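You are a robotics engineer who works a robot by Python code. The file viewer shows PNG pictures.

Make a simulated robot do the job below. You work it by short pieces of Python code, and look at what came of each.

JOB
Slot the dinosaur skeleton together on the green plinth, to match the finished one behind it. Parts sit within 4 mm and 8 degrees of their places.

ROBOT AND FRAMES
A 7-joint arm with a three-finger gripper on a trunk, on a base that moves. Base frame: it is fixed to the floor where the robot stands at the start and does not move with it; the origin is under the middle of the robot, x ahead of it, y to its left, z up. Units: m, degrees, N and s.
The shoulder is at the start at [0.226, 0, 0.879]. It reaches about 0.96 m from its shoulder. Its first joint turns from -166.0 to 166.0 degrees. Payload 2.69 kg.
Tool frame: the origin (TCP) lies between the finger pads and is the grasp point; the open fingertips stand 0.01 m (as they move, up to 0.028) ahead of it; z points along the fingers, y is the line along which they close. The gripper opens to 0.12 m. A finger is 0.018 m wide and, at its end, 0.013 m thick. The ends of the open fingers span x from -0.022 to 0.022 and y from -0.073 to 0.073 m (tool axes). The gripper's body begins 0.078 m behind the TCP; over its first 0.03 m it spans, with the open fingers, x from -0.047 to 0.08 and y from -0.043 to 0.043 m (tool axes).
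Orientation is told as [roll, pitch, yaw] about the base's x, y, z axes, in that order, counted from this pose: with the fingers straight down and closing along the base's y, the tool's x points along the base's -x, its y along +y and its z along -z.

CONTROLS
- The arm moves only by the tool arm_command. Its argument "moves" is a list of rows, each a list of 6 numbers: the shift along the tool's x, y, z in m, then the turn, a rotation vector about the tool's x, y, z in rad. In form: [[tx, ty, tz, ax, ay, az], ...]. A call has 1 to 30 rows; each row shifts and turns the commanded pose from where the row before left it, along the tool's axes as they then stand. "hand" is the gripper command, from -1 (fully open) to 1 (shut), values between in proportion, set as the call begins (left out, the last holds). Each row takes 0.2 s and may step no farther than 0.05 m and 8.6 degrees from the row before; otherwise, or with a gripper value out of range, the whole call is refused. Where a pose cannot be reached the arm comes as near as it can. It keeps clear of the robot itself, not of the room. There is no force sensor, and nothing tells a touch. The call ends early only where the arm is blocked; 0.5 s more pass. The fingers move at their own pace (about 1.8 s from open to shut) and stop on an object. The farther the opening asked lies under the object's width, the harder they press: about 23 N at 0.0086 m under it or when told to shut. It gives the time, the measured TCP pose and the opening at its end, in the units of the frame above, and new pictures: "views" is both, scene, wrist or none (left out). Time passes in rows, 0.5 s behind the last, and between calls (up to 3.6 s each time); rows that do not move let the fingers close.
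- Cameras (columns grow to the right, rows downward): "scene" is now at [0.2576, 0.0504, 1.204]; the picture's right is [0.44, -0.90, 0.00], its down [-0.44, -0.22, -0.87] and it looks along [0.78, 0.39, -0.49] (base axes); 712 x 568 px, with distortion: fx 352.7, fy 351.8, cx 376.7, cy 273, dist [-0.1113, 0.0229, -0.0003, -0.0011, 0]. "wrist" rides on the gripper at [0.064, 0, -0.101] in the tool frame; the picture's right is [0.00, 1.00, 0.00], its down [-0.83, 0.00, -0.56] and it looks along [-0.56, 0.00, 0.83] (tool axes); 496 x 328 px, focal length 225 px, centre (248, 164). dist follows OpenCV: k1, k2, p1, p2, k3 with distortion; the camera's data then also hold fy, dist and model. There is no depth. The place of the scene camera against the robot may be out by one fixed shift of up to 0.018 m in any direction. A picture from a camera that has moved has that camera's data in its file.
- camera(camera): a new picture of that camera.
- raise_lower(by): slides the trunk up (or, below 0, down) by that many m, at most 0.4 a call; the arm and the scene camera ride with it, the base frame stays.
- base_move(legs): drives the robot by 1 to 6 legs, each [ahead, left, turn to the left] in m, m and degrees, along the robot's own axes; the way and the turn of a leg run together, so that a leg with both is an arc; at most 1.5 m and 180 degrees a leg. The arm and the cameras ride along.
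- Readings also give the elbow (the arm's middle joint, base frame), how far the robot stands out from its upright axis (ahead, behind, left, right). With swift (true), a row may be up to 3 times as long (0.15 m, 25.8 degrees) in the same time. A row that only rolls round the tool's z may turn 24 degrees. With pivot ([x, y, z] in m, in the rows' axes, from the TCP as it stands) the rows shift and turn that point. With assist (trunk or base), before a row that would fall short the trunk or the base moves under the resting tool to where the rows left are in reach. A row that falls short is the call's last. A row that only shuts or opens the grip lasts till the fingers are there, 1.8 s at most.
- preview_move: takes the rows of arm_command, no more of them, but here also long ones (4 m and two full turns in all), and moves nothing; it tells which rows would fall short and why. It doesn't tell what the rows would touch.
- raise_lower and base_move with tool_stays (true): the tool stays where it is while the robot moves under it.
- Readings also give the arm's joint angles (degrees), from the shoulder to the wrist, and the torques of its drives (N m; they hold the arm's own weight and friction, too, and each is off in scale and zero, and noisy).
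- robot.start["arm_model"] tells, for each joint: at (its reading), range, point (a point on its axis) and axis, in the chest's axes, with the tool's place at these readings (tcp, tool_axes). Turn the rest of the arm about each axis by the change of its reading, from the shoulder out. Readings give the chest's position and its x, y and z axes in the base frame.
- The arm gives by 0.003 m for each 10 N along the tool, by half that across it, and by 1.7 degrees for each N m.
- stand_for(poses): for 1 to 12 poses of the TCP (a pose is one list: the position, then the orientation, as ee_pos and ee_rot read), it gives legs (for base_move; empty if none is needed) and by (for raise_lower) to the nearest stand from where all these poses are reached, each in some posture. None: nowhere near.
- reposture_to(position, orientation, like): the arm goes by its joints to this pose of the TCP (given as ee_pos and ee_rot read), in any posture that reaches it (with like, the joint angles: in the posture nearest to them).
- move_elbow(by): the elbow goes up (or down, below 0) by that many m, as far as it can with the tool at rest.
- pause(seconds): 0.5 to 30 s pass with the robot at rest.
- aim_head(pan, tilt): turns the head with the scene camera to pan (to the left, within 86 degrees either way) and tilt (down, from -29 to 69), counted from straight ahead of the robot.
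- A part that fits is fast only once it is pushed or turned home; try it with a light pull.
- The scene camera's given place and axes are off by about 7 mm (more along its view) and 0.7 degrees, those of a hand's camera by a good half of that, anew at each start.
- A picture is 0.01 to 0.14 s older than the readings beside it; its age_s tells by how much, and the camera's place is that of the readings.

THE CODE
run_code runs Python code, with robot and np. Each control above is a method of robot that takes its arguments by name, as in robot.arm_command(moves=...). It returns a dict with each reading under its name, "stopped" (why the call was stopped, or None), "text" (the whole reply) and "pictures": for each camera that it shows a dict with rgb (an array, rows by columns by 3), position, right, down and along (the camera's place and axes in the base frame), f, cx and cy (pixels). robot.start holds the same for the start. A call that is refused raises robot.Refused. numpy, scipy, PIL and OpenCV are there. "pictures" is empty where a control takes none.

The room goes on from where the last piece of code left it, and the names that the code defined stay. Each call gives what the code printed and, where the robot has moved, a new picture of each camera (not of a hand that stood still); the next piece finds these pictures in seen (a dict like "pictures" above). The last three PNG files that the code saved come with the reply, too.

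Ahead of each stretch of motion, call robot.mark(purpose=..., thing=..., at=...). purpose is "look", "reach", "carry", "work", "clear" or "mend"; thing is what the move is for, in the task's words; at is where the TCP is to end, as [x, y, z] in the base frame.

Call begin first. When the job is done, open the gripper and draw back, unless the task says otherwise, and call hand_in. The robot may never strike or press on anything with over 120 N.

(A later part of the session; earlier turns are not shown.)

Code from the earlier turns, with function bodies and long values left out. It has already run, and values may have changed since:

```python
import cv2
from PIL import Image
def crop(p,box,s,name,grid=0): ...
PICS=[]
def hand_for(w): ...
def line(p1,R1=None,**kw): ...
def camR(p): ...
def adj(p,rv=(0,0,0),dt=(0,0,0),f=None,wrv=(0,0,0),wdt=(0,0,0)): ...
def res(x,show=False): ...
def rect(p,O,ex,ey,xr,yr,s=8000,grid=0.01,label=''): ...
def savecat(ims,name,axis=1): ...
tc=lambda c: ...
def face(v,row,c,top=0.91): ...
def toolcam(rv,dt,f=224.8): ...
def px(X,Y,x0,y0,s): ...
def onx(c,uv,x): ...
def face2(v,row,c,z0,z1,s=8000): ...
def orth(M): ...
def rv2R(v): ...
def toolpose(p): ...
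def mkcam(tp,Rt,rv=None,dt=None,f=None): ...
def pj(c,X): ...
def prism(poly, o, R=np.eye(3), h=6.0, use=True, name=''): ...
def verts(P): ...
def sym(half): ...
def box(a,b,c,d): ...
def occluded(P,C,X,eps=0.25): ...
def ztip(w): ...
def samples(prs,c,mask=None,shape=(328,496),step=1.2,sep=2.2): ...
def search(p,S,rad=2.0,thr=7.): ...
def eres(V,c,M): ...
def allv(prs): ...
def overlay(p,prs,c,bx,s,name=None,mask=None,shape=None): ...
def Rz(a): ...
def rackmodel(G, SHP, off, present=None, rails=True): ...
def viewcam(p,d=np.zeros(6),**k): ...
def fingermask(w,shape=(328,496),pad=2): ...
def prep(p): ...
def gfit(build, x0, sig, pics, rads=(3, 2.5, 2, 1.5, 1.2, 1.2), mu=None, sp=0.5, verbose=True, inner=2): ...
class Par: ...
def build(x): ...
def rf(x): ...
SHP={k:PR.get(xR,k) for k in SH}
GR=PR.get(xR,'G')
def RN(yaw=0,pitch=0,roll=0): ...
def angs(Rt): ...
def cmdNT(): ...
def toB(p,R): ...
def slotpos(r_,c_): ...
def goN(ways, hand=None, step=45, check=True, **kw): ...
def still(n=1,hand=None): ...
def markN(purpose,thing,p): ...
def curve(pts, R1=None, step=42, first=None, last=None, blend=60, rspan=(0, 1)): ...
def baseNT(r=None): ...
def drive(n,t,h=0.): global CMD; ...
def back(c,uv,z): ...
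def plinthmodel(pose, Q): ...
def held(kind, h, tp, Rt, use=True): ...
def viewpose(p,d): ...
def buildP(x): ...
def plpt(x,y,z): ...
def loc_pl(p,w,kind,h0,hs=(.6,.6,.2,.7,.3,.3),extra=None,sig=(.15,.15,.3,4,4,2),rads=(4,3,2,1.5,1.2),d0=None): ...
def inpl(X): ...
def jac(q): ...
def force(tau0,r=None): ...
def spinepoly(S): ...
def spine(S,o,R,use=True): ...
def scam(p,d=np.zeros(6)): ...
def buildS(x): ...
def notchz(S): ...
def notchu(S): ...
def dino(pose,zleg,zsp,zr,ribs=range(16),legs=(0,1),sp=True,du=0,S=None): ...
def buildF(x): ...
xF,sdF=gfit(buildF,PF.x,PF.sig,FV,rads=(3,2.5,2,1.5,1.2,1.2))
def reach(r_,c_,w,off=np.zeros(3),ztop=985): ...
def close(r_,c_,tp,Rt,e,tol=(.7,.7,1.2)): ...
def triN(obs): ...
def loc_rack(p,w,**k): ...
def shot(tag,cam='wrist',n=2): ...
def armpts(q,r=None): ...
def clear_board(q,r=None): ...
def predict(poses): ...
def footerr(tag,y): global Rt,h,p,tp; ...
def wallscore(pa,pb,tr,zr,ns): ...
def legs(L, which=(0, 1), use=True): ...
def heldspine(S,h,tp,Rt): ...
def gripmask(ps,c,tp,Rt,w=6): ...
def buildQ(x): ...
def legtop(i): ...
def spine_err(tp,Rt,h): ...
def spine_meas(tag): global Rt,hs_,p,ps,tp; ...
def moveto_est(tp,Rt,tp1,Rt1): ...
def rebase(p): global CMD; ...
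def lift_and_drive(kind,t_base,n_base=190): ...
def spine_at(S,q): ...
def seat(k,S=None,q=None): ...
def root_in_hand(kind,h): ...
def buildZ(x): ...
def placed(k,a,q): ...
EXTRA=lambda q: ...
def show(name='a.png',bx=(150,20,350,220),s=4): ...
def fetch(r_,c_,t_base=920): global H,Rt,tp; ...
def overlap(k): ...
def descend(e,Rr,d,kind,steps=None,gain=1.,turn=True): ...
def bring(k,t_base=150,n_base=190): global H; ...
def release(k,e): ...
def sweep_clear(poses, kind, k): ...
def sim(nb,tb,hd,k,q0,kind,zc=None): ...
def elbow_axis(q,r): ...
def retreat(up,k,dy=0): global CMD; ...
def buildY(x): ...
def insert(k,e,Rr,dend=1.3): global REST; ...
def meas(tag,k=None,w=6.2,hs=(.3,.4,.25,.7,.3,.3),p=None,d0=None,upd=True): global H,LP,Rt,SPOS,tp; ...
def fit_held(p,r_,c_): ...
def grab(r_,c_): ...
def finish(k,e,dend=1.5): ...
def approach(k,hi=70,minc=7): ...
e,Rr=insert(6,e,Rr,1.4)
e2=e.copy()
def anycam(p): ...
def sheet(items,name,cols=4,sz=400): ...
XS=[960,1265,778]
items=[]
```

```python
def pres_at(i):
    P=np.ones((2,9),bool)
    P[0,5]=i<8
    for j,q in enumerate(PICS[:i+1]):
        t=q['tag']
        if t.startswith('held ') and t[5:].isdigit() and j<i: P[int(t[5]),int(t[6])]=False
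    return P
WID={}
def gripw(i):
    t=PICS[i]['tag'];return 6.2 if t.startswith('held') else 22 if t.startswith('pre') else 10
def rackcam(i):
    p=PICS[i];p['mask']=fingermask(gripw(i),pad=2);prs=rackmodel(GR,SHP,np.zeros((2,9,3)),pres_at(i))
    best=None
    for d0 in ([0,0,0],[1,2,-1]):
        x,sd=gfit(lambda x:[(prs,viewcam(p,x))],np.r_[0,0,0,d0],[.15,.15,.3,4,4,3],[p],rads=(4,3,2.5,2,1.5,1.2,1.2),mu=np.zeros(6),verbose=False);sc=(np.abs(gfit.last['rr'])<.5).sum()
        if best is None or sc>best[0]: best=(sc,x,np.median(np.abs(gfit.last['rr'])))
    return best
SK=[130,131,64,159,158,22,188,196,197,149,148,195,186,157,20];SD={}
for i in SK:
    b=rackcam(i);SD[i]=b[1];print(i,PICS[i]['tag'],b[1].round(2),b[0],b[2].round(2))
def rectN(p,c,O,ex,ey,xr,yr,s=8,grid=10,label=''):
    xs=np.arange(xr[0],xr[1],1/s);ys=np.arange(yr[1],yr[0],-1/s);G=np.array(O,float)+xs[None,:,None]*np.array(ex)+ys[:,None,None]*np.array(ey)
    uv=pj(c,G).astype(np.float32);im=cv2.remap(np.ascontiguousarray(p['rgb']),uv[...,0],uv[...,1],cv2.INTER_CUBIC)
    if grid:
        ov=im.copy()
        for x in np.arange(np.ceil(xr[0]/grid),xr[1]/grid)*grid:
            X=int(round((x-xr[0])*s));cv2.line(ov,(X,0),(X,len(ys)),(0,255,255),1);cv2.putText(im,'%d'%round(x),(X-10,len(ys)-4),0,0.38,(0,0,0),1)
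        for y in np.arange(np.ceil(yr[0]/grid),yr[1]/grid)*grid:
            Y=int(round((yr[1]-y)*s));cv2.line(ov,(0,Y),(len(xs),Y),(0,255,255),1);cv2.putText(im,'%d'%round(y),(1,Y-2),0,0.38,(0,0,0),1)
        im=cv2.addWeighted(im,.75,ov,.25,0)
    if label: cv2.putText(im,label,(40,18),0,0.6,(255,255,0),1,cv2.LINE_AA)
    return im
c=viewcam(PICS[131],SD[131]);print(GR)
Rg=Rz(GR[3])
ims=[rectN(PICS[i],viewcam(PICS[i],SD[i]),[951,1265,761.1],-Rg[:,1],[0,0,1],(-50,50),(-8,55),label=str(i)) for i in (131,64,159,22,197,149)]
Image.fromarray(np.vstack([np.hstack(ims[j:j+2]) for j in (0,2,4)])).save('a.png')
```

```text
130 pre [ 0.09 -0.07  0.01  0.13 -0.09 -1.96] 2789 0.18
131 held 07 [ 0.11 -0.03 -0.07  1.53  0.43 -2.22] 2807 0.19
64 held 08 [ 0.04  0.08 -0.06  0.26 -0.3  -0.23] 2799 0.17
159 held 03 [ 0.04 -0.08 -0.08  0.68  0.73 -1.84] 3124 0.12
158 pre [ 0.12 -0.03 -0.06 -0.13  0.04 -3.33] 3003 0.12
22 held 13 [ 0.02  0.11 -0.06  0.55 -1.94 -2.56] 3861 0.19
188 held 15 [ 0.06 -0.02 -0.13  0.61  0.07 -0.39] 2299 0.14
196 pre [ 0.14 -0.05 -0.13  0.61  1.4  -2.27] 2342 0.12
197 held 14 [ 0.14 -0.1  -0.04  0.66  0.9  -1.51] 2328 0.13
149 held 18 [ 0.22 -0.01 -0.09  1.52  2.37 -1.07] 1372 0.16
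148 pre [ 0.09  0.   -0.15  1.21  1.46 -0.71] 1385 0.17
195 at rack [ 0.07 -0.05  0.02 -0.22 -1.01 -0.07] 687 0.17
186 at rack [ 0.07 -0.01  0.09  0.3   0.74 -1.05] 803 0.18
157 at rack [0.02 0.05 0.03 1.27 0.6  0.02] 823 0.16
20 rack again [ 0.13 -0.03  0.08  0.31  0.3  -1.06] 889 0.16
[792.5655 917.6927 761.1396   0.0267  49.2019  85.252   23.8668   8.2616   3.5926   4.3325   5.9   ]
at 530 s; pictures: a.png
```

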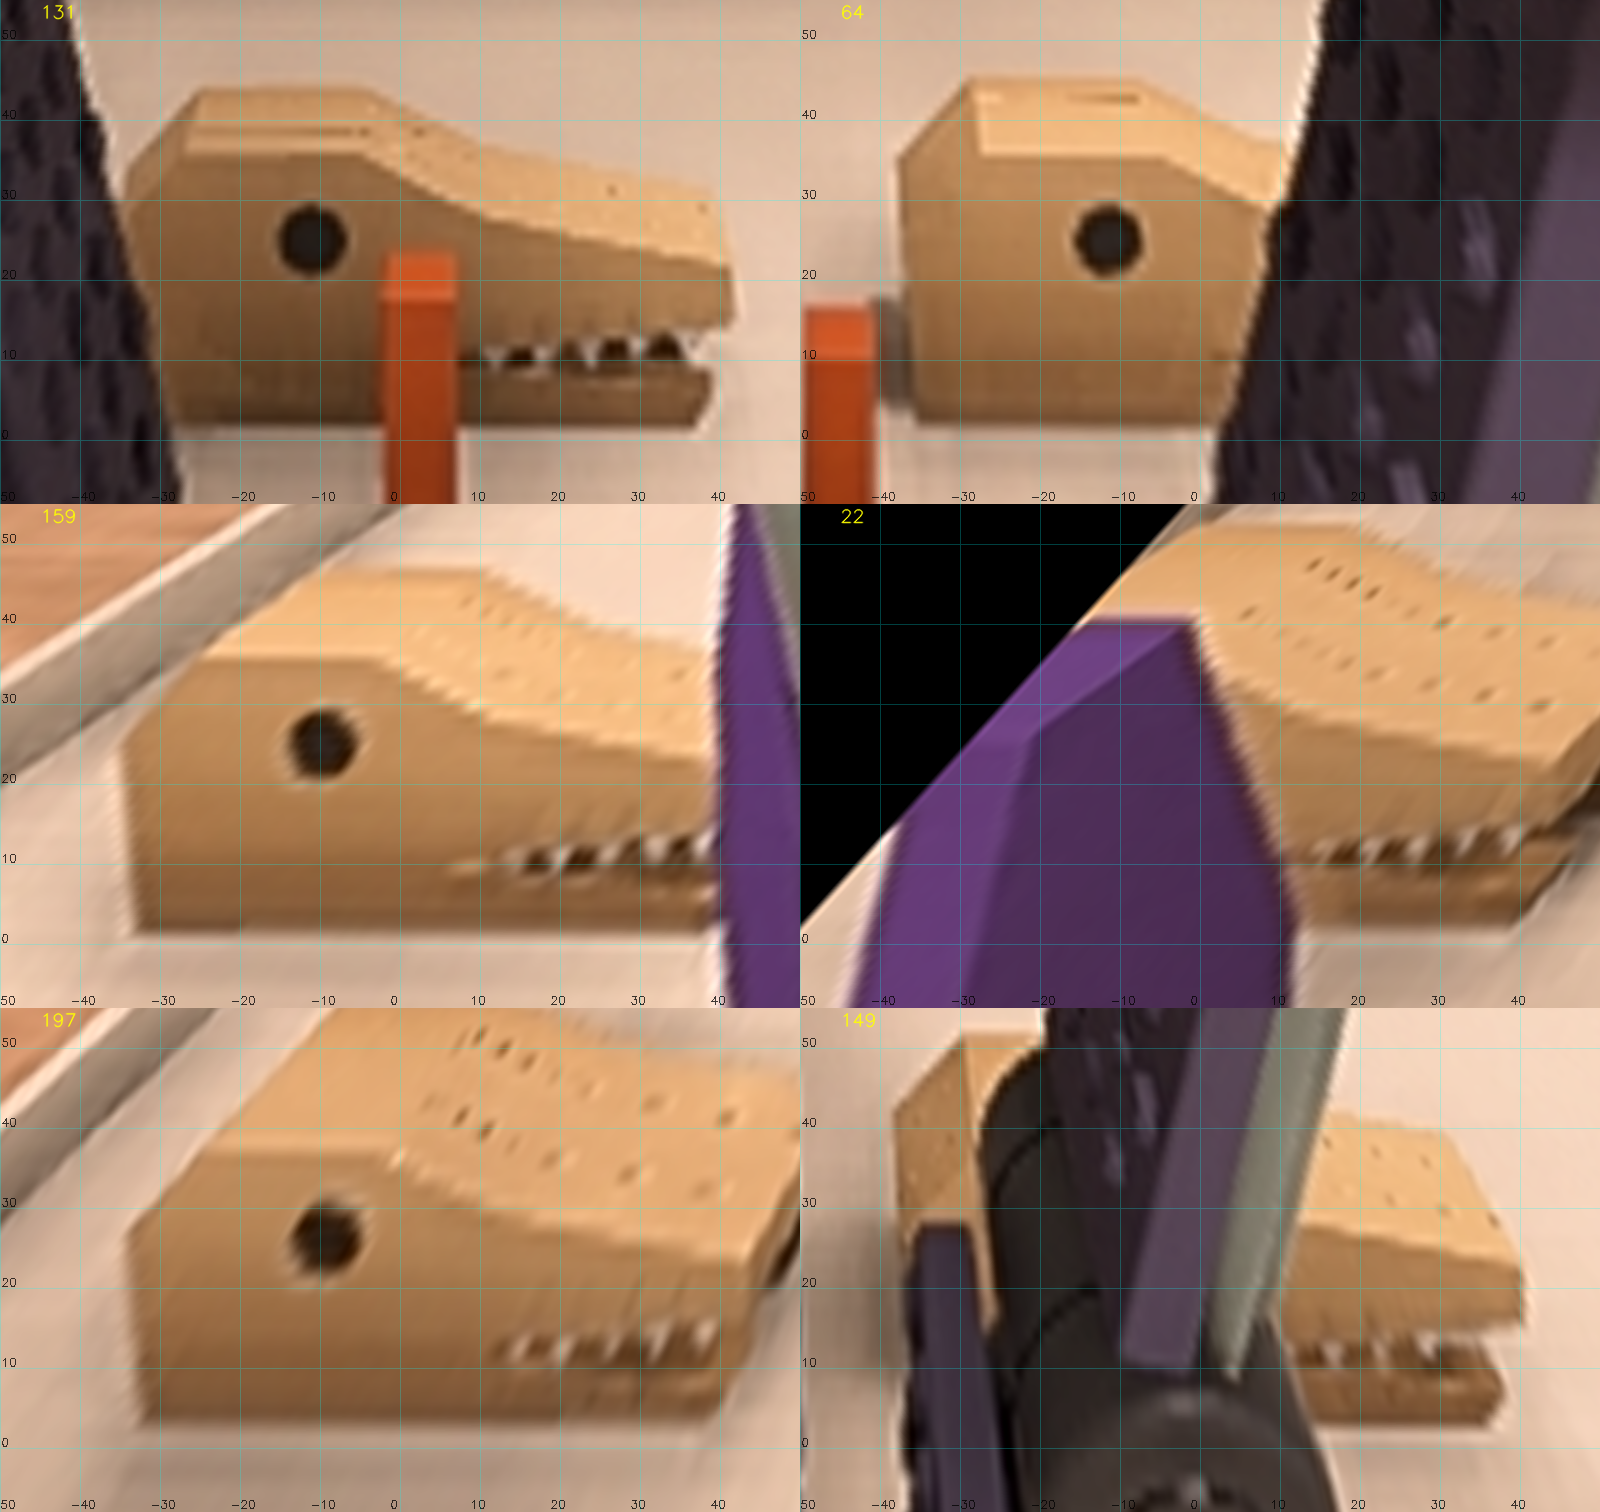

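```python
SKP0=np.array([(-34,0),(38,0),(40,7),(10,8.5),(42,13),(42,20),(9,27),(-4,34),(-26,34),(-36,24)],float)
def skull(poly,o,R,h,use=True): return prism(poly,o,R,h,use=use,name='skull')
use=[130,131,64,159,158,22,188,196,197,149,148,195,186,157,20]
RM={i:rackmodel(GR,SHP,np.zeros((2,9,3)),pres_at(i)) for i in use}
def bsk(x):
    poly=x[:20].reshape(10,2);S=skull(poly,[x[20],1265,761.14+x[23]],Rz(GR[3]+x[21]-90),x[22])
    return [(RM[i]+[S],viewcam(PICS[i],x[24+6*j:30+6*j])) for j,i in enumerate(use)]
sg=np.ones((10,2))*2;sg[0,1]=sg[1,1]=0
x0=np.r_[SKP0.ravel(),963,0,18.5,0,np.ravel([SD[i] for i in use])]
mu=x0.copy()
sig=np.r_[sg.ravel(),3,2,2,0,np.tile([.1,.1,.1,1,1,1],len(use))]
import time;t0=time.time()
xs,sd=gfit(bsk,x0,sig,[PICS[i] for i in use],rads=(3,2.5,2,1.5,1.2),mu=mu)
print(time.time()-t0);print(xs[:20].reshape(10,2).round(1).tolist(),xs[20:24].round(2),sd[20:24].round(2))
B=bsk(xs);ims=[]
for j,i in enumerate(use):
    if i in (131,64,159,22,197,149,148,195):
        uv=pj(B[j][1],np.array([963,1265,778.]));x0_=int(np.clip(uv[0]-60,0,376));y0_=int(uv[1]-35)
        ims.append(overlay(PICS[i],[B[j][0][-1]],B[j][1],(x0_,y0_,x0_+120,y0_+70),6,mask=PICS[i]['mask']))
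Image.fromarray(np.vstack([np.hstack(ims[j:j+2]) for j in (0,2,4,6)])).save('a.png')
```

```text
3 37273 med 0.172 | 2.5 37101 med 0.164 | 2 36858 med 0.159 | 1.5 36602 med 0.156 | 1.2 36390 med 0.152 | 
39.92507982254028
[[-34.9, 0.0], [37.4, 0.0], [40.0, 10.5], [10.2, 9.5], [41.9, 13.0], [42.0, 20.5], [9.4, 26.9], [-3.5, 34.3], [-27.3, 34.8], [-37.2, 23.9]] [960.88  -0.07  16.36   0.  ] [0.06 0.12 0.09 0.  ]
at 530 s; pictures: a.png
```

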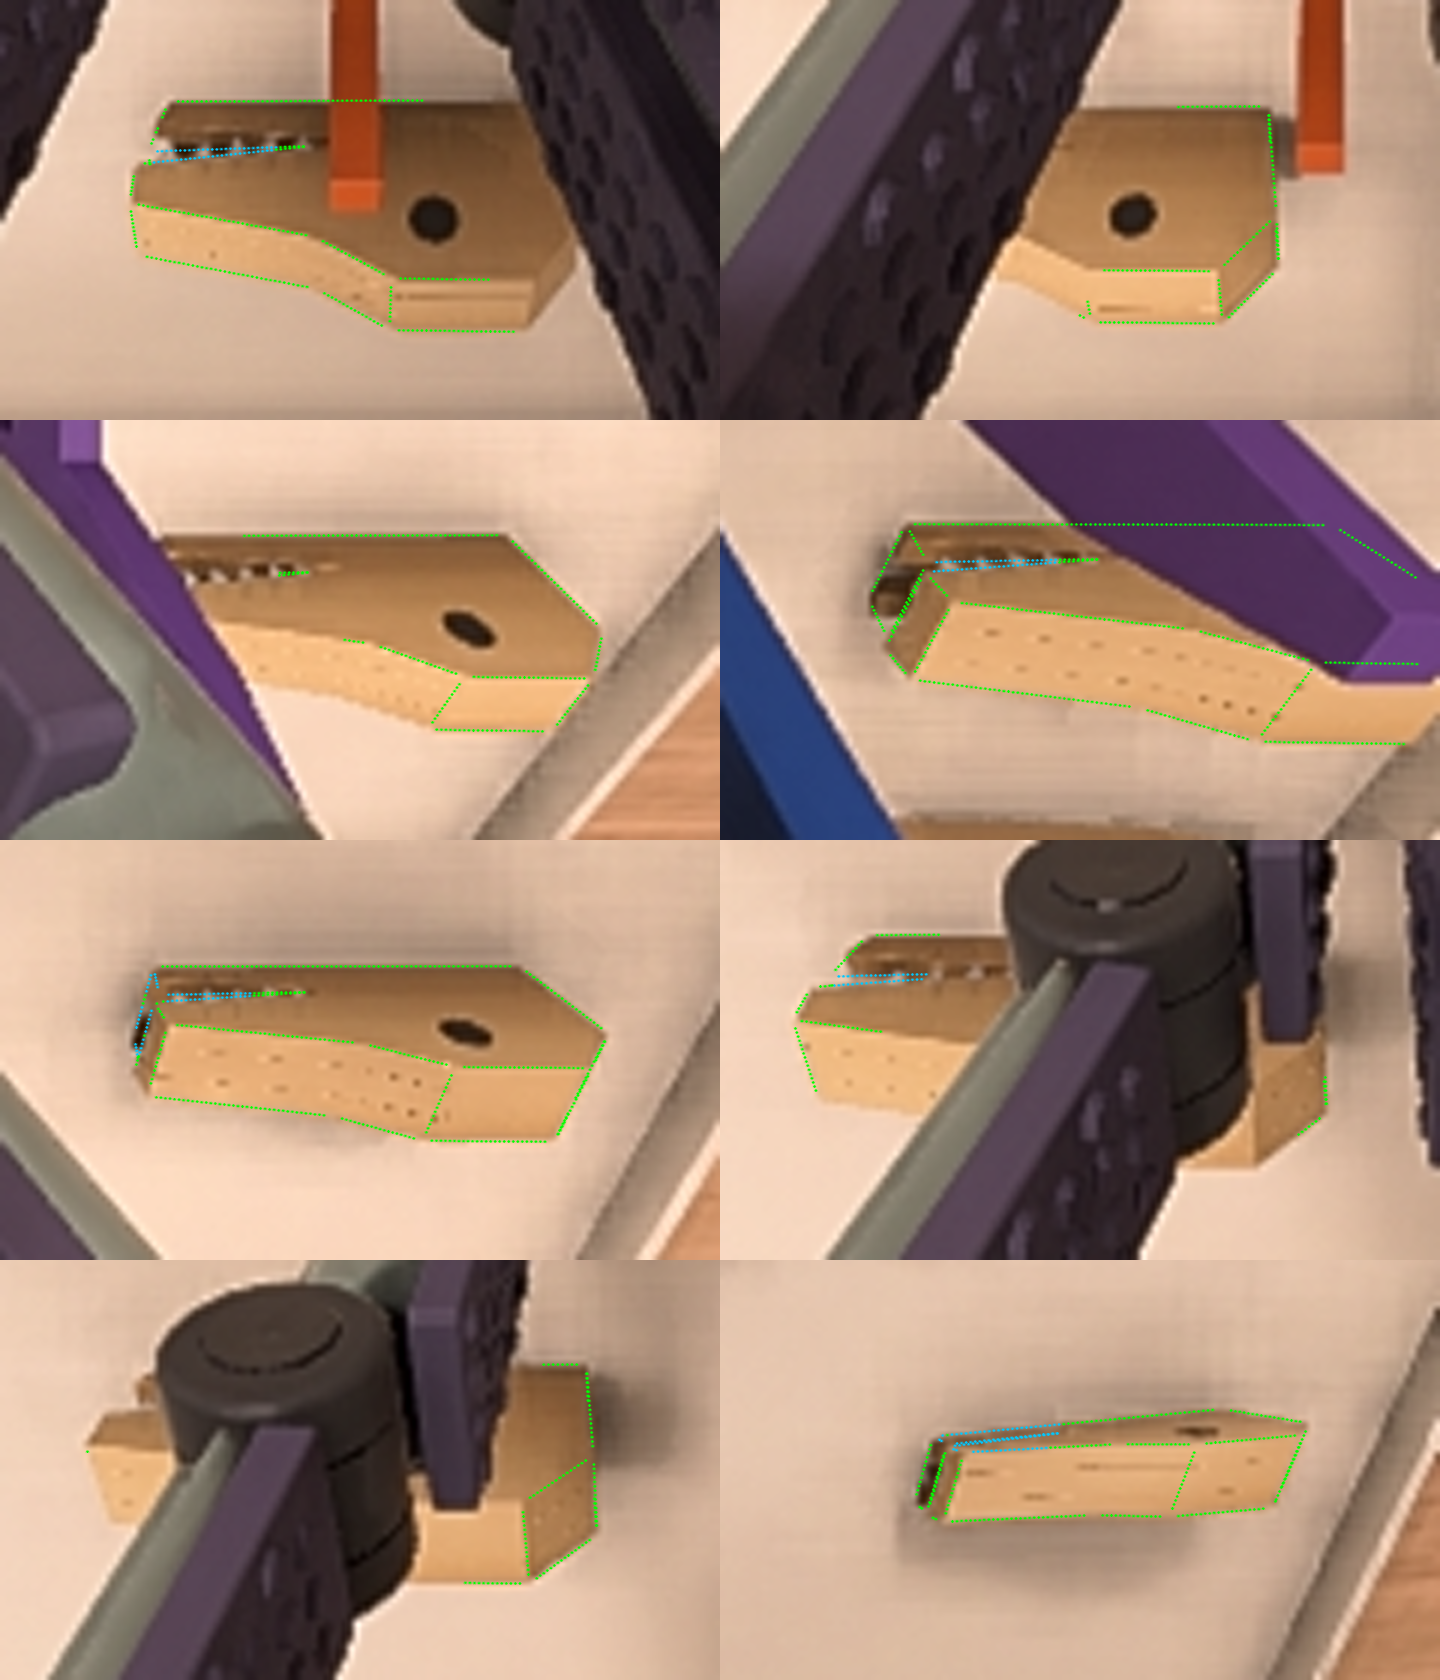

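```python
SKP=xs[:20].reshape(10,2).copy();SKH=xs[22];SKO=np.array([xs[20],1265,761.14]);SKY=GR[3]+xs[21]-90
print(xF)
XS=[1040,690,900];items=[]
ALL=list(enumerate(PICS))+[(n,globals()[n]) for n in sorted(globals()) if isinstance(globals()[n],dict) and 'rgb' in globals()[n] and not any(globals()[n] is q for q in PICS)]
print([a for a,b in ALL if isinstance(a,str)])
for i,q in ALL:
    try: c=anycam(q)
    except Exception as ex: print(i,ex);continue
    Y=(np.array(XS)-c['C'])@c['R']
    if Y[2]<50: continue
    uv=pj(c,np.array(XS,float))
    if 5<uv[0]<q['rgb'].shape[1]-5 and 5<uv[1]<q['rgb'].shape[0]-5 and abs(Y[0]/Y[2])<1.3: items.append(('%s %s'%(i,q.get('tag')),q,c,XS,60))
print(len(items))
for j in range(3): 
    if items[j*20:(j+1)*20]: sheet(items[j*20:(j+1)*20],'s%d.png'%j,cols=5,sz=330)
```

```text
[865.7583 689.8782 778.67    89.9872 -13.2197  50.9603   0.       0.4045   0.6347   0.2426   0.2161   0.3172   0.433    0.1216  -0.1082   0.2127
   0.2736  -0.4951  -0.2862  -0.3922  -0.5957  -0.3779   0.0506   0.0852   0.0994   0.963   -1.1053  -0.6851   0.009    0.1087  -0.0994   0.2446
  -1.7384  -1.9498  -0.1931]
['S0', 'S1', 'S2', 'S3', 'S4', 'S5', 'W0', 'W2', 'W3', 'W4', 'W5']
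40
at 530 s; pictures: s0.png, s1.png
```

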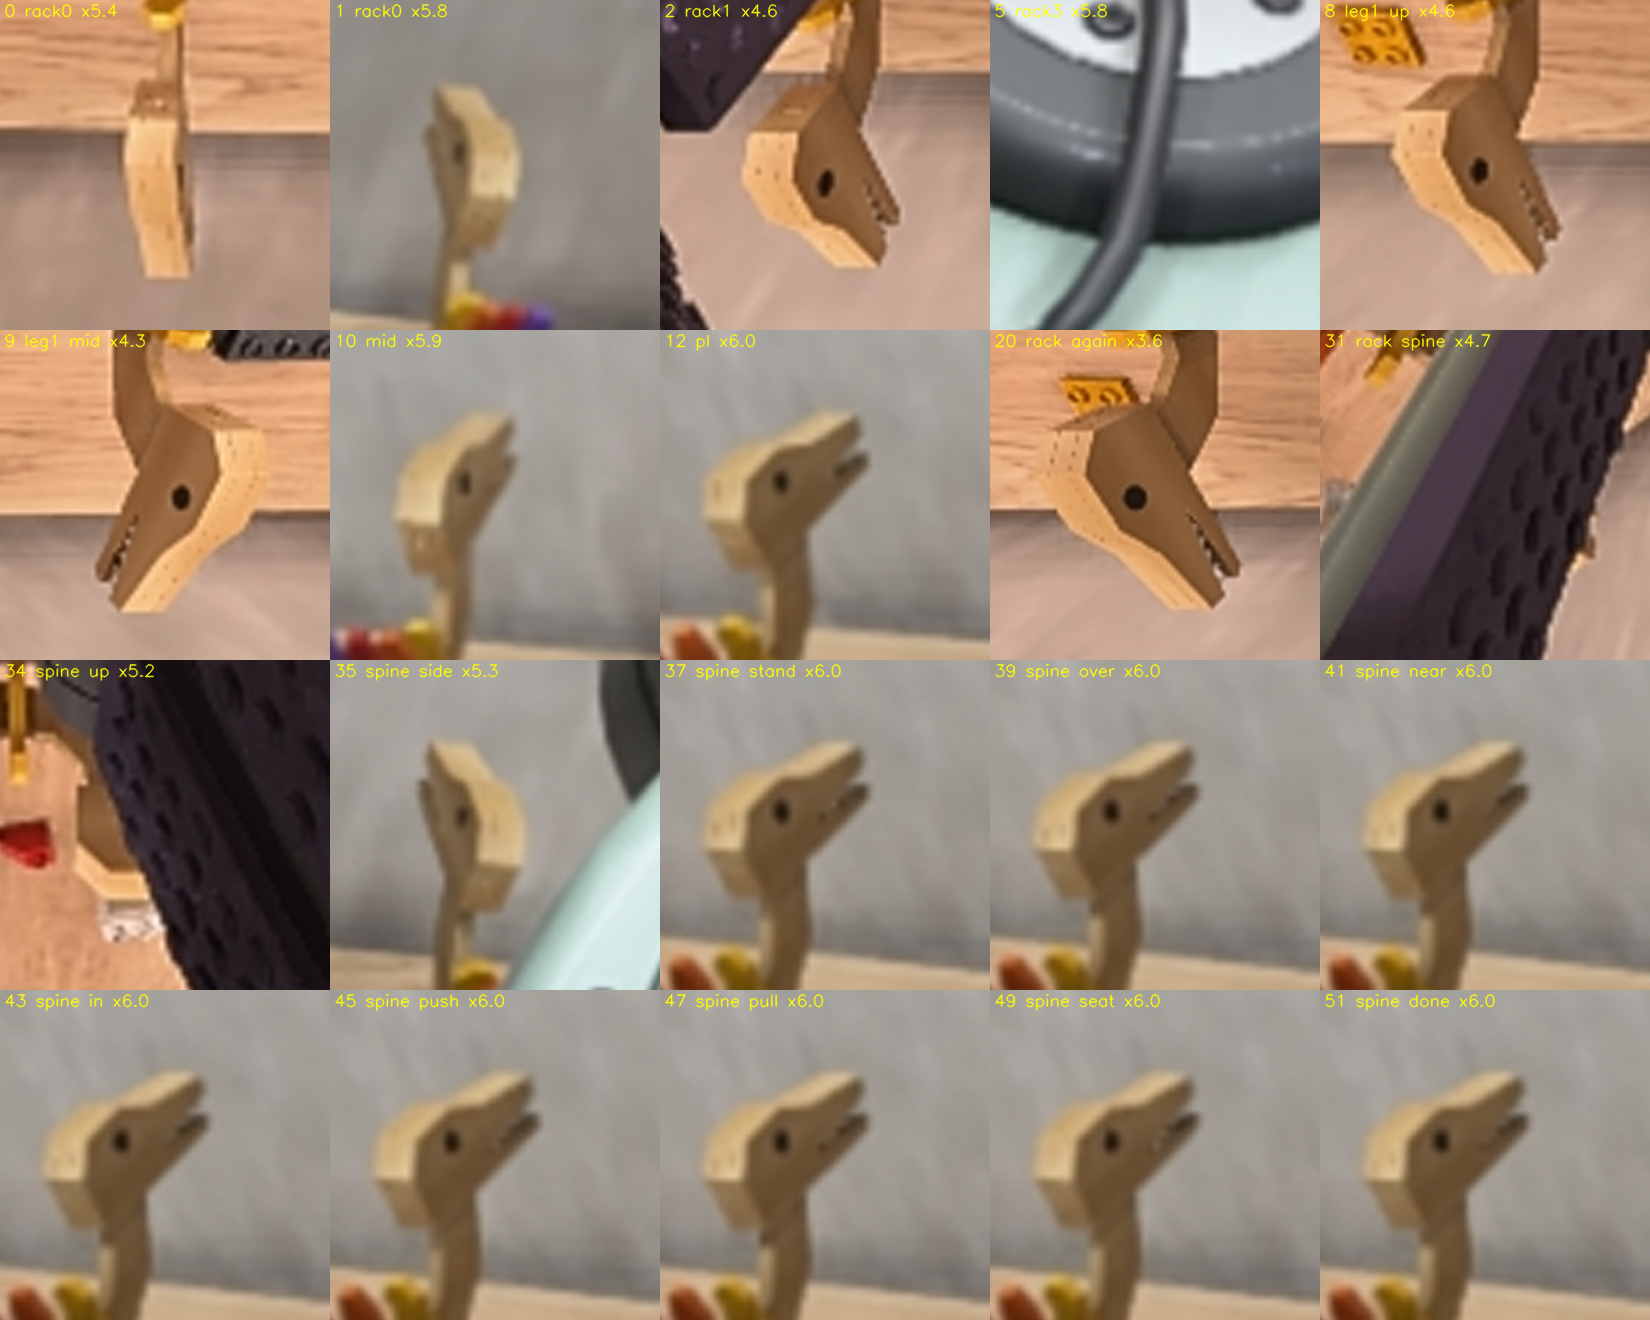

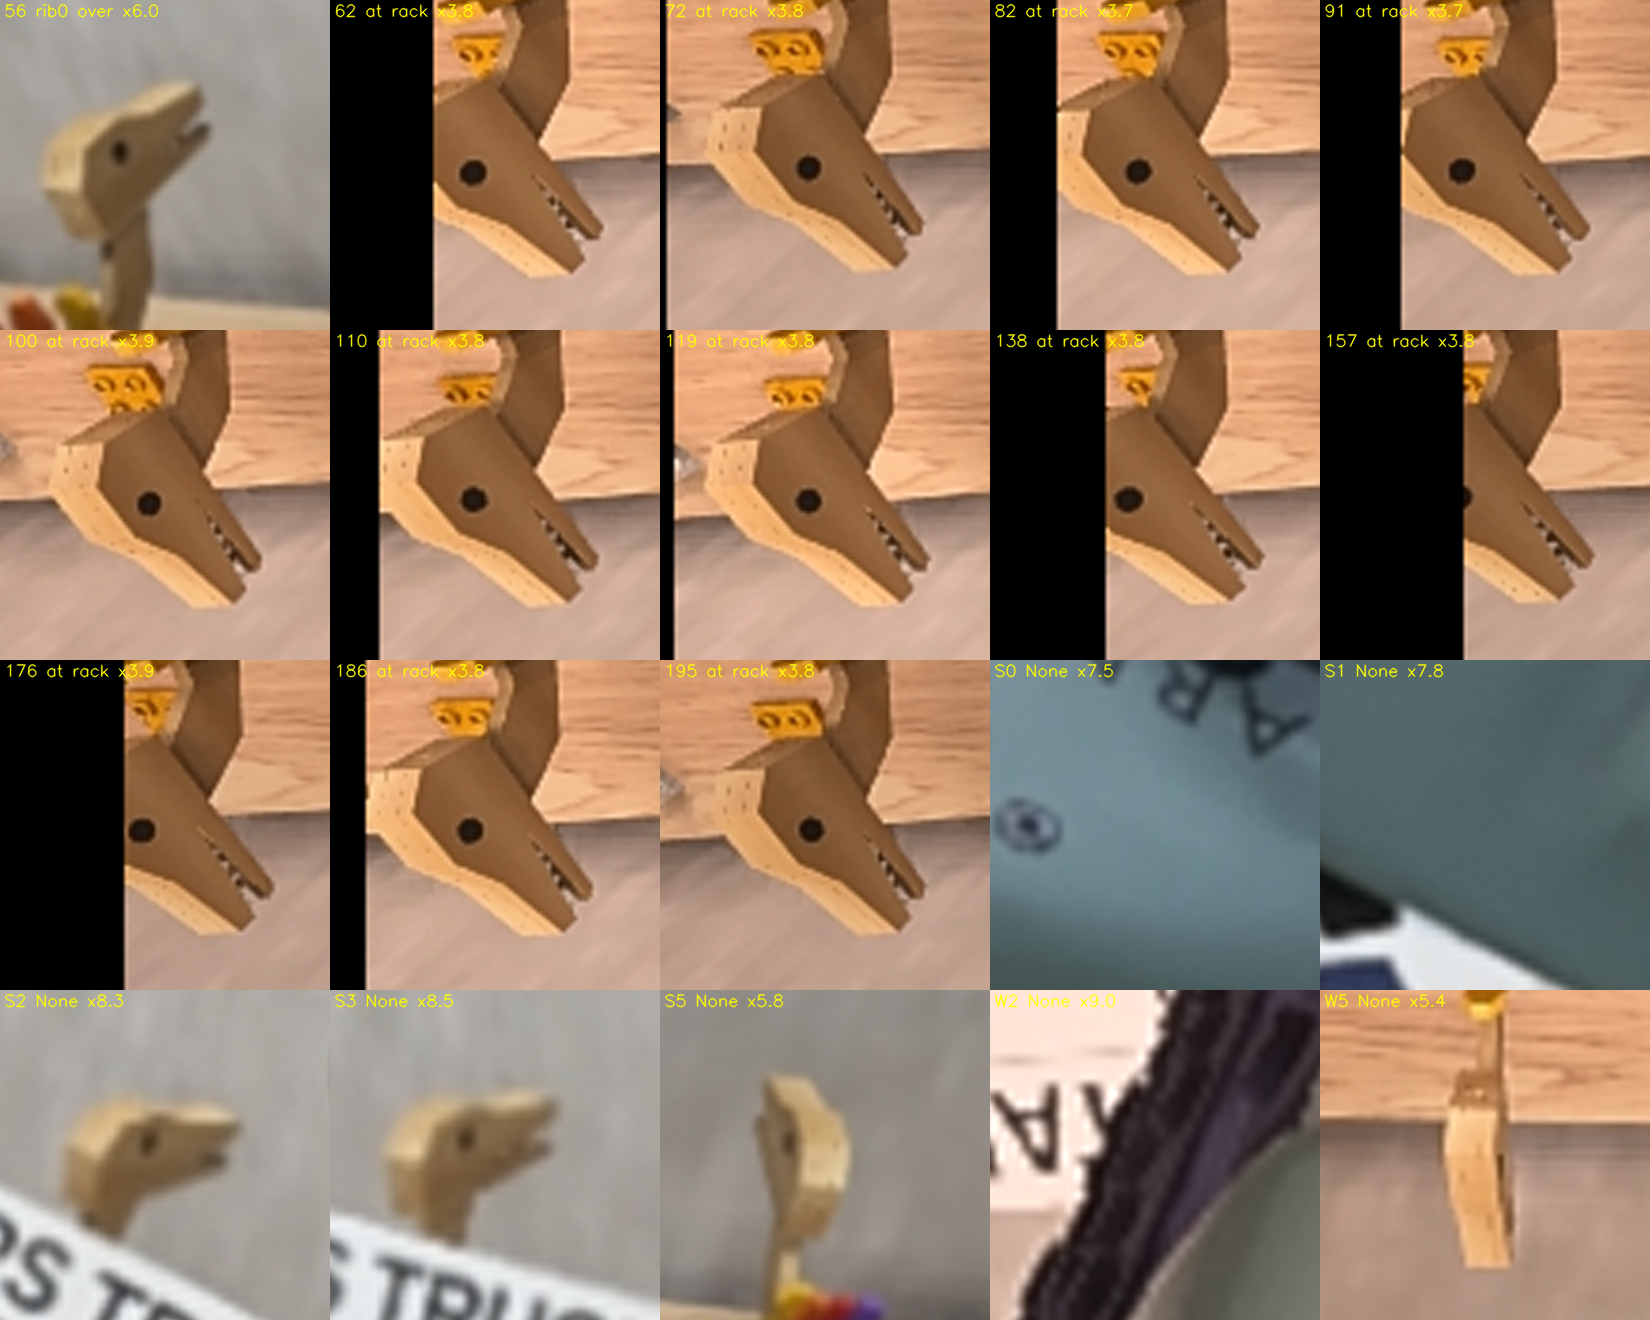

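```python
poseF=xF[:4];DF=dino(poseF,xF[4],xF[5],xF[7:23] if False else np.zeros(16))
SPF=[P for P in DF if len(P['poly'])>40][0];print(SPF['o'],SPF['R'].round(2))
useF=[9,20,100,195,119,72,8,2,0,186];FD={}
for i in useF:
    p=PICS[i];p['mask']=fingermask({0:120,2:120,8:6.2,9:6.2}.get(i,10),pad=3)
    x,sd=gfit(lambda x:[(DF,viewcam(p,x))],np.zeros(6),[.15,.15,.3,3,3,3],[p],rads=(4,3,2.5,2,1.5,1.2,1.2),verbose=False);FD[i]=x;print(i,x.round(2),len(gfit.last['rr']),np.median(np.abs(gfit.last['rr'])).round(2))
ims=[]
for i in (9,20,100,195):
    c=viewcam(PICS[i],FD[i]);sgn=np.sign(c['C'][1]-SPF['o'][1])
    ims.append(rectN(PICS[i],c,SPF['o']+[0,sgn*SKH/2,0],SPF['R'][:,0],[0,0,1],(125,235),(20,110),s=7,label=str(i)))
Image.fromarray(np.vstack([np.hstack(ims[j:j+2]) for j in (0,2)])).save('a.png')
```

```text
[866.7135 689.878  829.6303] [[ 1.  0.  0.]
 [-0.  1.  0.]
 [ 0.  0.  1.]]
9 [ 0.06  0.09 -0.08  0.1  -1.89 -2.14] 1410 0.14
20 [ 0.1   0.16  0.07  0.5   0.04 -1.09] 1202 0.13
100 [ 0.07  0.17 -0.02 -0.44 -0.71 -0.44] 1293 0.13
195 [ 0.07  0.13  0.01  0.29 -2.12 -0.31] 1238 0.13
119 [ 0.05  0.12 -0.1  -0.24 -0.51  0.03] 1101 0.12
72 [ 0.02  0.11  0.04  0.92 -0.94  0.25] 1141 0.12
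8 [ 0.16  0.1   0.09  1.03 -1.92 -0.51] 1790 0.13
2 [ 0.14 -0.02  0.03 -0.47 -2.29 -0.36] 1889 0.16
0 [ 0.11  0.01  0.03 -0.45 -0.17 -1.94] 1281 0.16
186 [ 0.05  0.09  0.08  0.3  -0.11 -1.2 ] 1010 0.12
at 530 s; pictures: a.png
```

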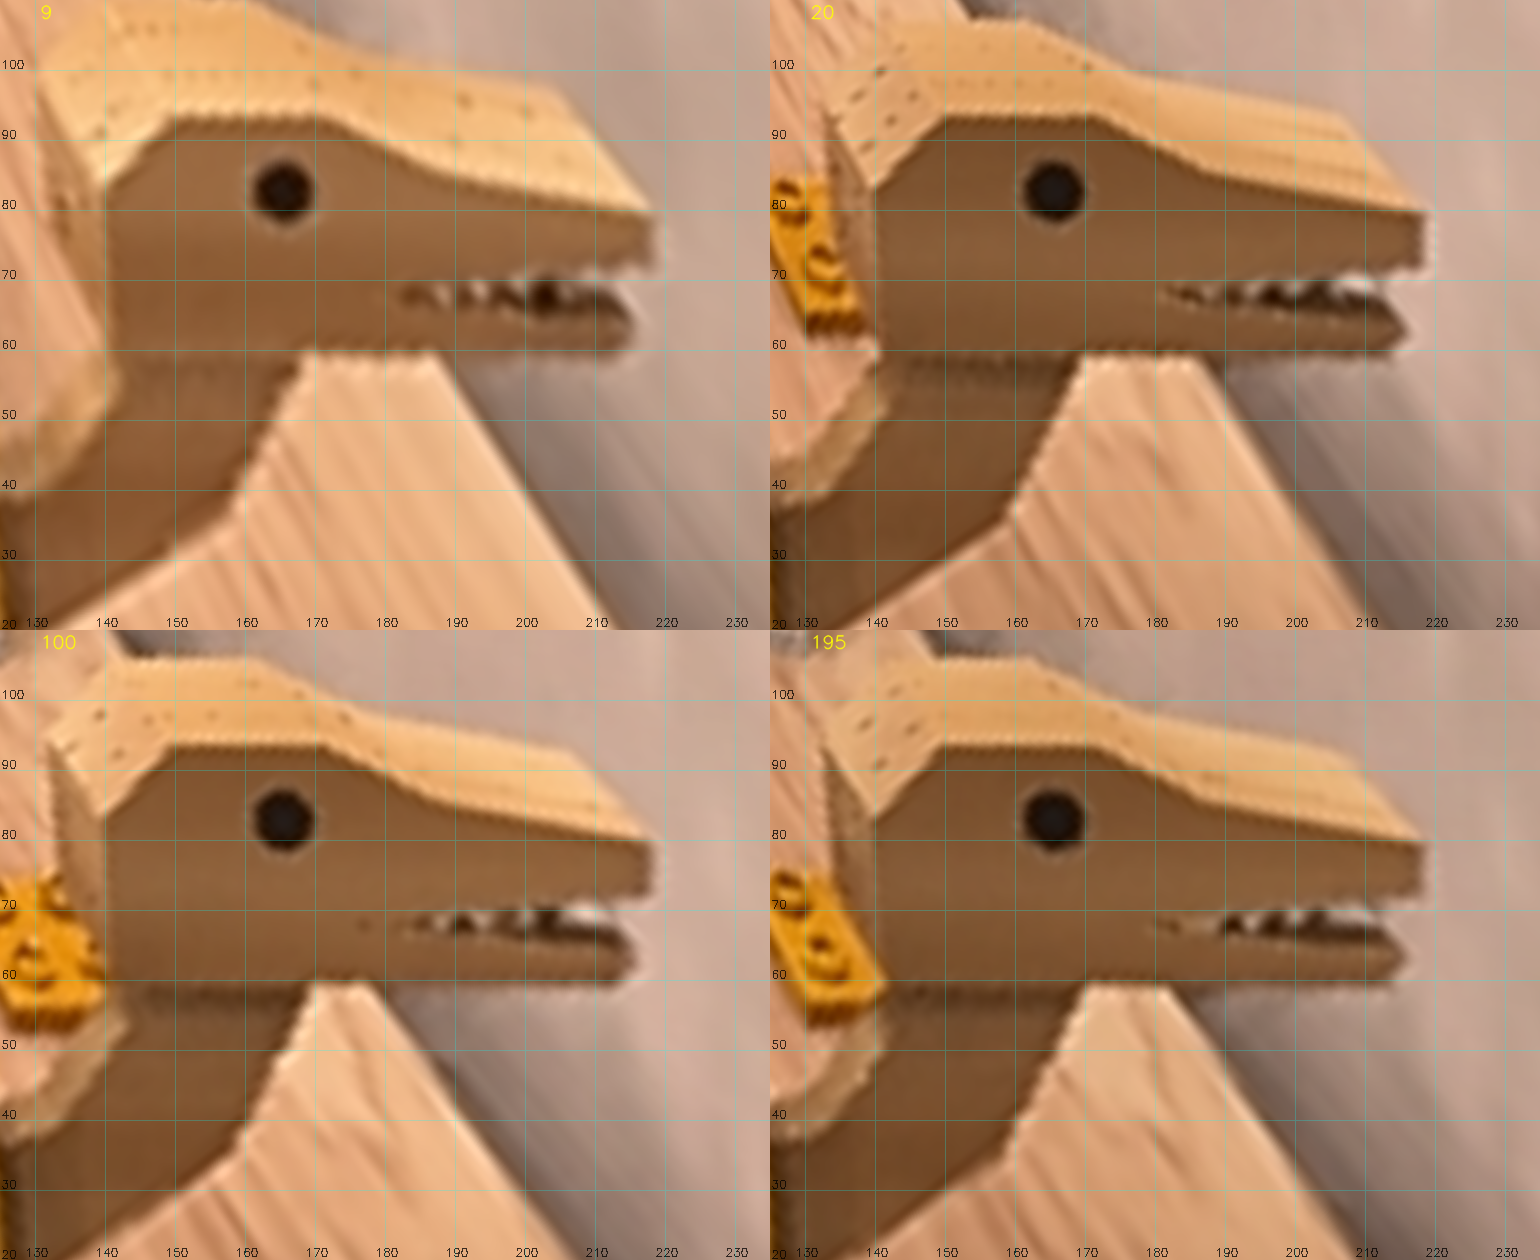

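```python
SKP1=SKP.copy();SKP1[2]=(39.7,4.8);SKP1[3]=(3.5,9);
rest=[P for P in DF if P is not SPF]
def bF(x):
    poly=x[:20].reshape(10,2);sp=dict(SPF);sp['o']=SPF['o']+x[26:29]
    S=skull(poly,sp['o']+sp['R']@x[20:23],sp['R']@rv2R(x[23:26]),x[29]);prs=rest+[sp,S]
    return [(prs,viewcam(PICS[i],x[30+6*j:36+6*j])) for j,i in enumerate(useF)]
sg=np.ones((10,2))*.3;sg[0,1]=sg[1,1]=0;sg[2]=1;sg[3]=2
x0=np.r_[SKP1.ravel(),176.3,0,59.3,0,0,0,0,0,0,SKH,np.ravel([FD[i] for i in useF])]
sig=np.r_[sg.ravel(),2,.5,2,.5,1,.5,1,.5,1,.3,np.tile([.1,.1,.1,1,1,1],len(useF))]
xf,sd=gfit(bF,x0,sig,[PICS[i] for i in useF],rads=(2.5,2,1.5,1.2,1.0))
print(xf[:20].reshape(10,2).round(1).tolist());print(xf[20:30].round(2),sd[20:30].round(2))
B=bF(xf);ims=[]
for j,i in enumerate(useF):
    if i in (9,20,100,8,2,0):
        uv=pj(B[j][1],np.array([1025,690,885.]));x0_=int(np.clip(uv[0]-45,0,400));y0_=int(uv[1]-50)
        ims.append(overlay(PICS[i],B[j][0],B[j][1],(x0_,y0_,x0_+90,y0_+110),6,mask=PICS[i]['mask']))
Image.fromarray(np.vstack([np.hstack(ims[j:j+3]) for j in (0,3)])).save('a.png')
ims=[]
for j,i in enumerate(useF):
    if i in (9,20,100,8,2,0):
        uv=pj(B[j][1],np.array([1007,690,900.]));x0_=int(np.clip(uv[0]-22,0,450));y0_=int(uv[1]-22)
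        ims.append(crop(PICS[i],(x0_,y0_,x0_+44,y0_+44),12,'b.png'))
Image.fromarray(np.vstack([np.hstack(ims[j:j+3]) for j in (0,3)])).save('b.png')
```

```text
2.5 15386 med 0.138 | 2 15257 med 0.134 | 1.5 15117 med 0.13 | 1.2 15022 med 0.128 | 1.0 14987 med 0.128 | 
[[-34.9, 0.0], [37.4, 0.0], [39.0, 5.2], [3.8, 8.6], [41.8, 13.0], [42.0, 20.5], [9.4, 26.9], [-3.5, 34.6], [-27.2, 34.8], [-37.1, 23.8]]
[176.61  -0.05  59.05  -0.12  -0.07   0.02  -0.03  -0.02  -0.01  16.51] [0.19 0.15 0.15 0.23 0.21 0.16 0.07 0.07 0.08 0.12]
at 530 s; pictures: a.png, b.png
```

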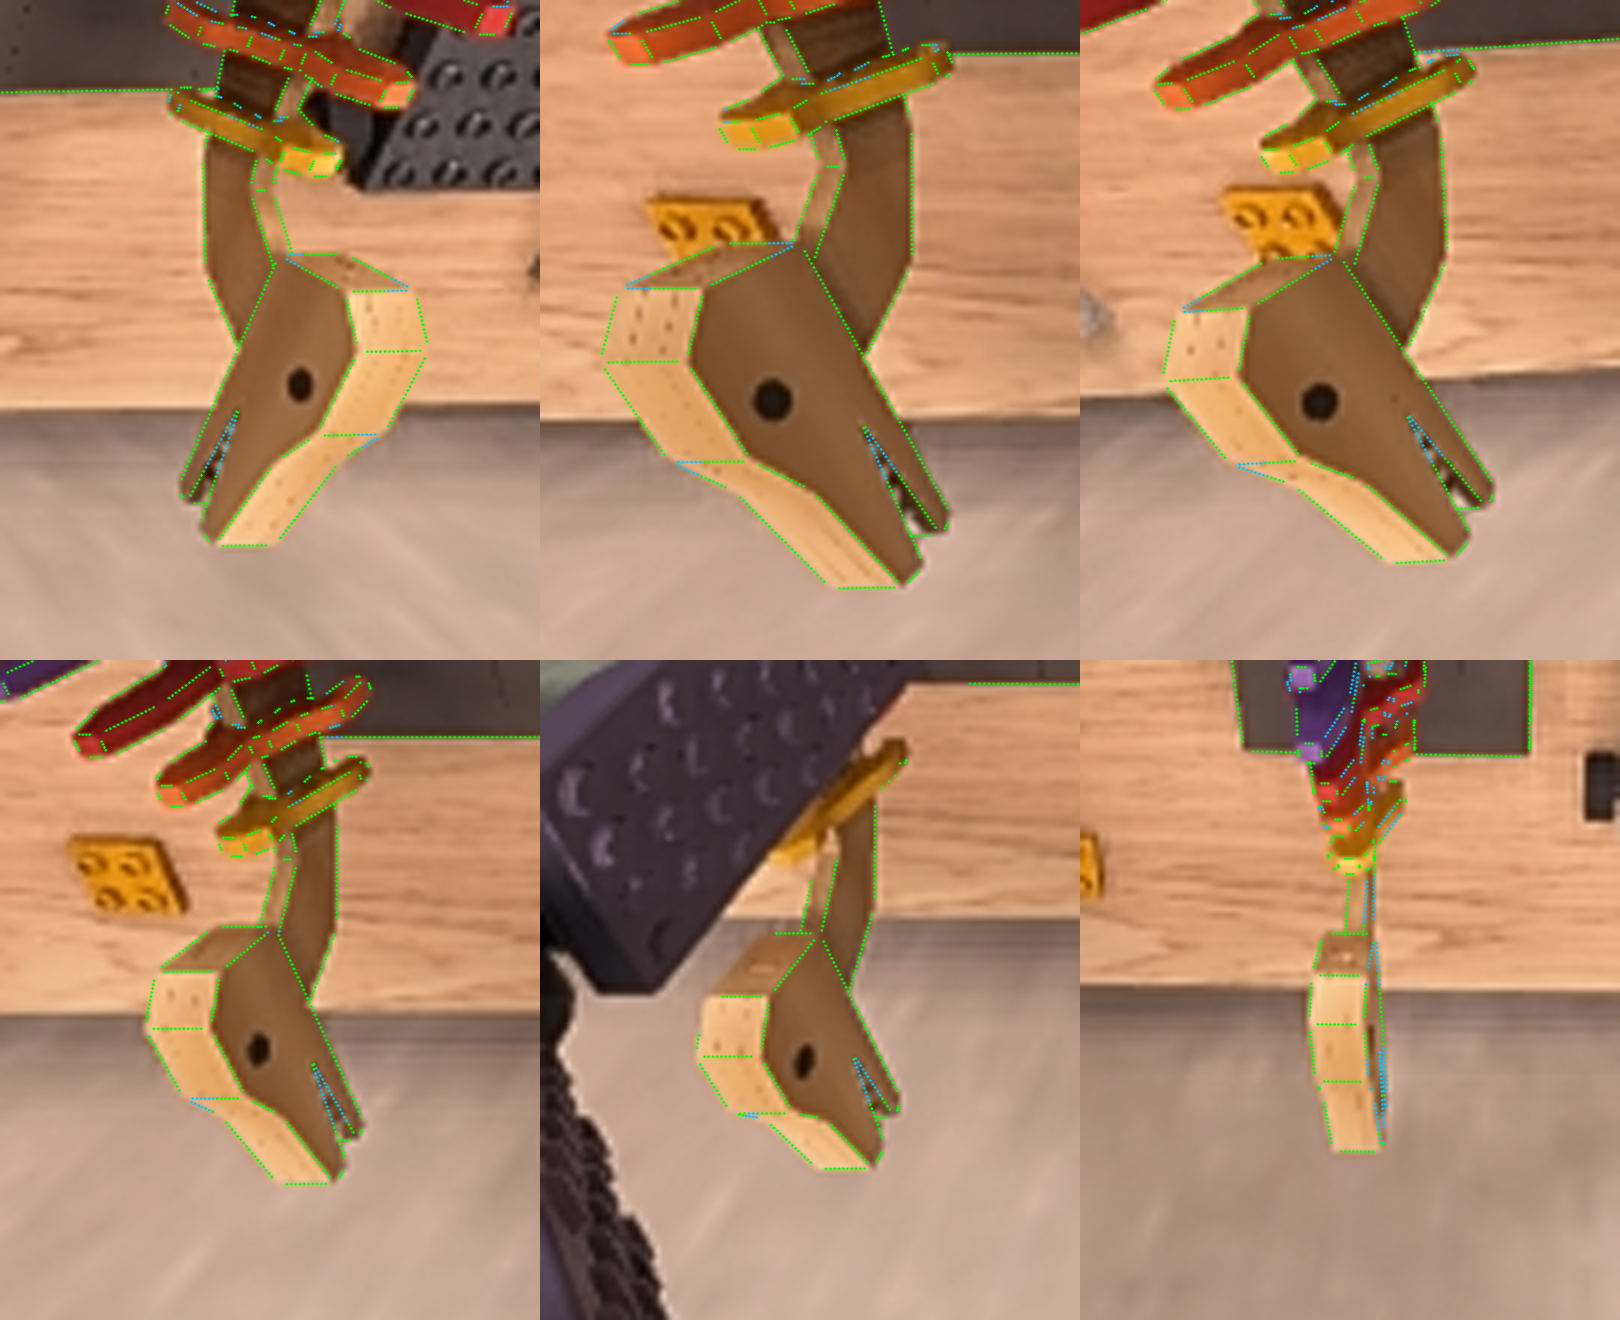

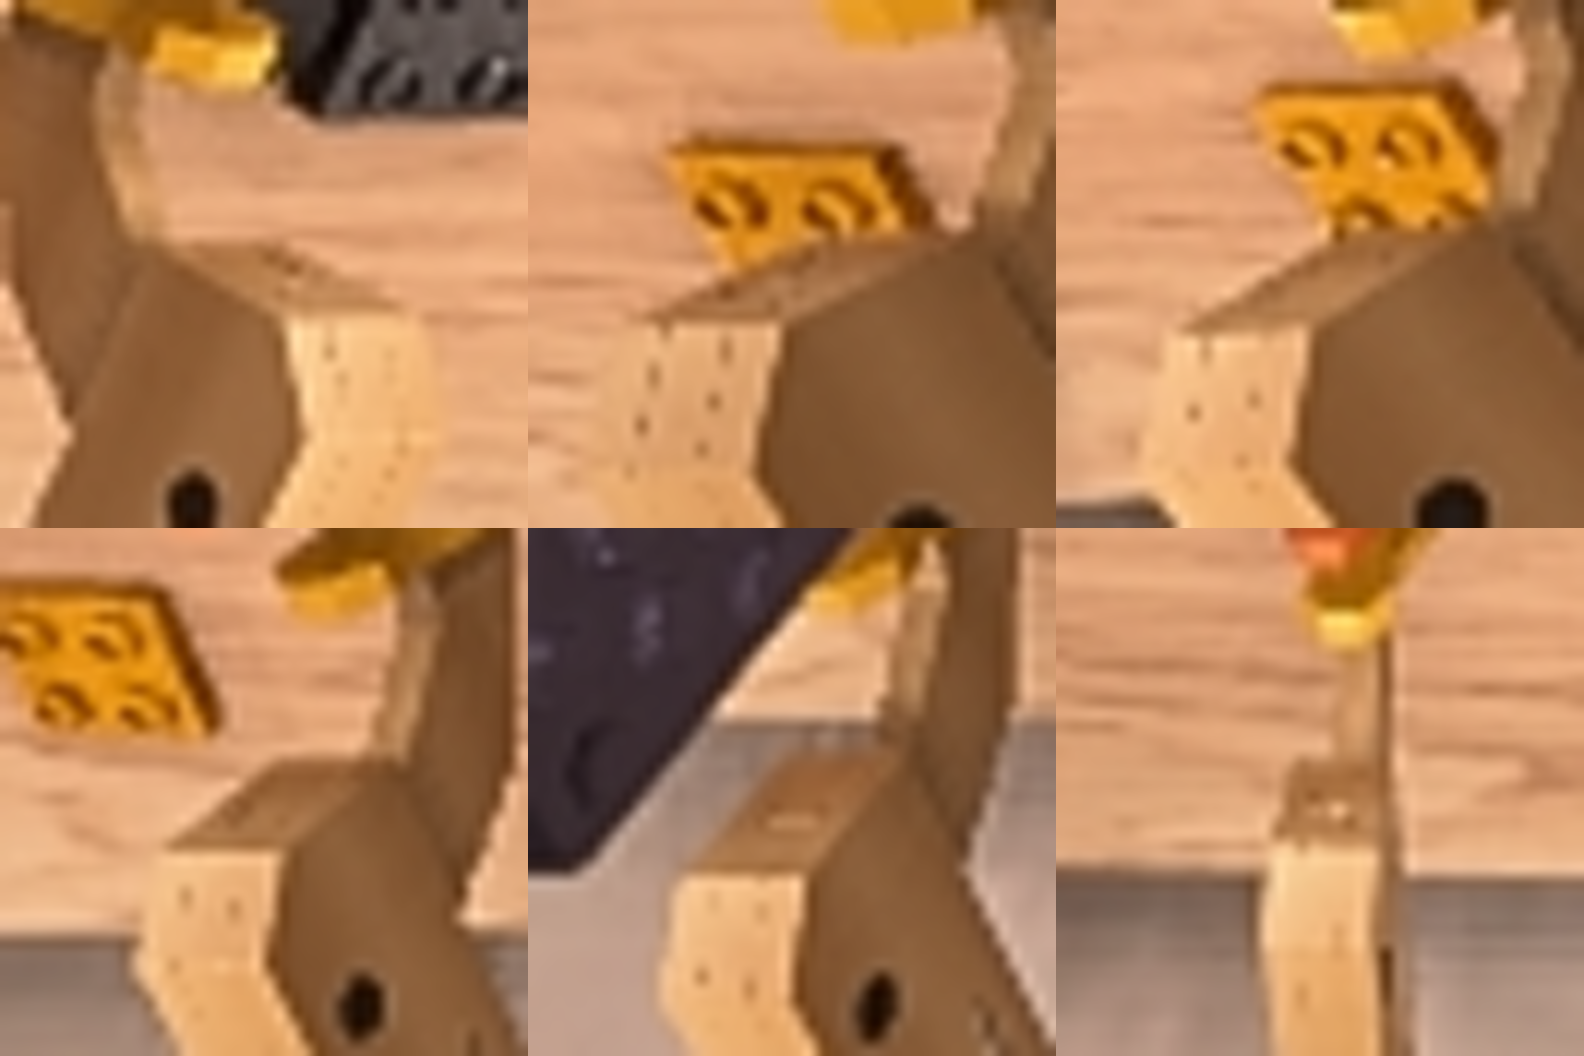

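```python
SKP=xf[:20].reshape(10,2).copy();SKP[2]=(39.3,4.8);SKH=16.45;SKSEAT=np.array([176.6,0,59.05])
ims=[]
for i in (22,21,73,197,196,0):
    c=viewcam(PICS[i],SD.get(i,np.zeros(6)));uv=pj(c,SKO+[0,-39,4]);x0_=int(uv[0]-15);y0_=int(uv[1]-17)
    ims.append(crop(PICS[i],(x0_,y0_,x0_+34,y0_+34),15,'b.png'))
Image.fromarray(np.vstack([np.hstack(ims[j:j+3]) for j in (0,3)])).save('b.png')
```

```text
at 530 s; pictures: b.png
```

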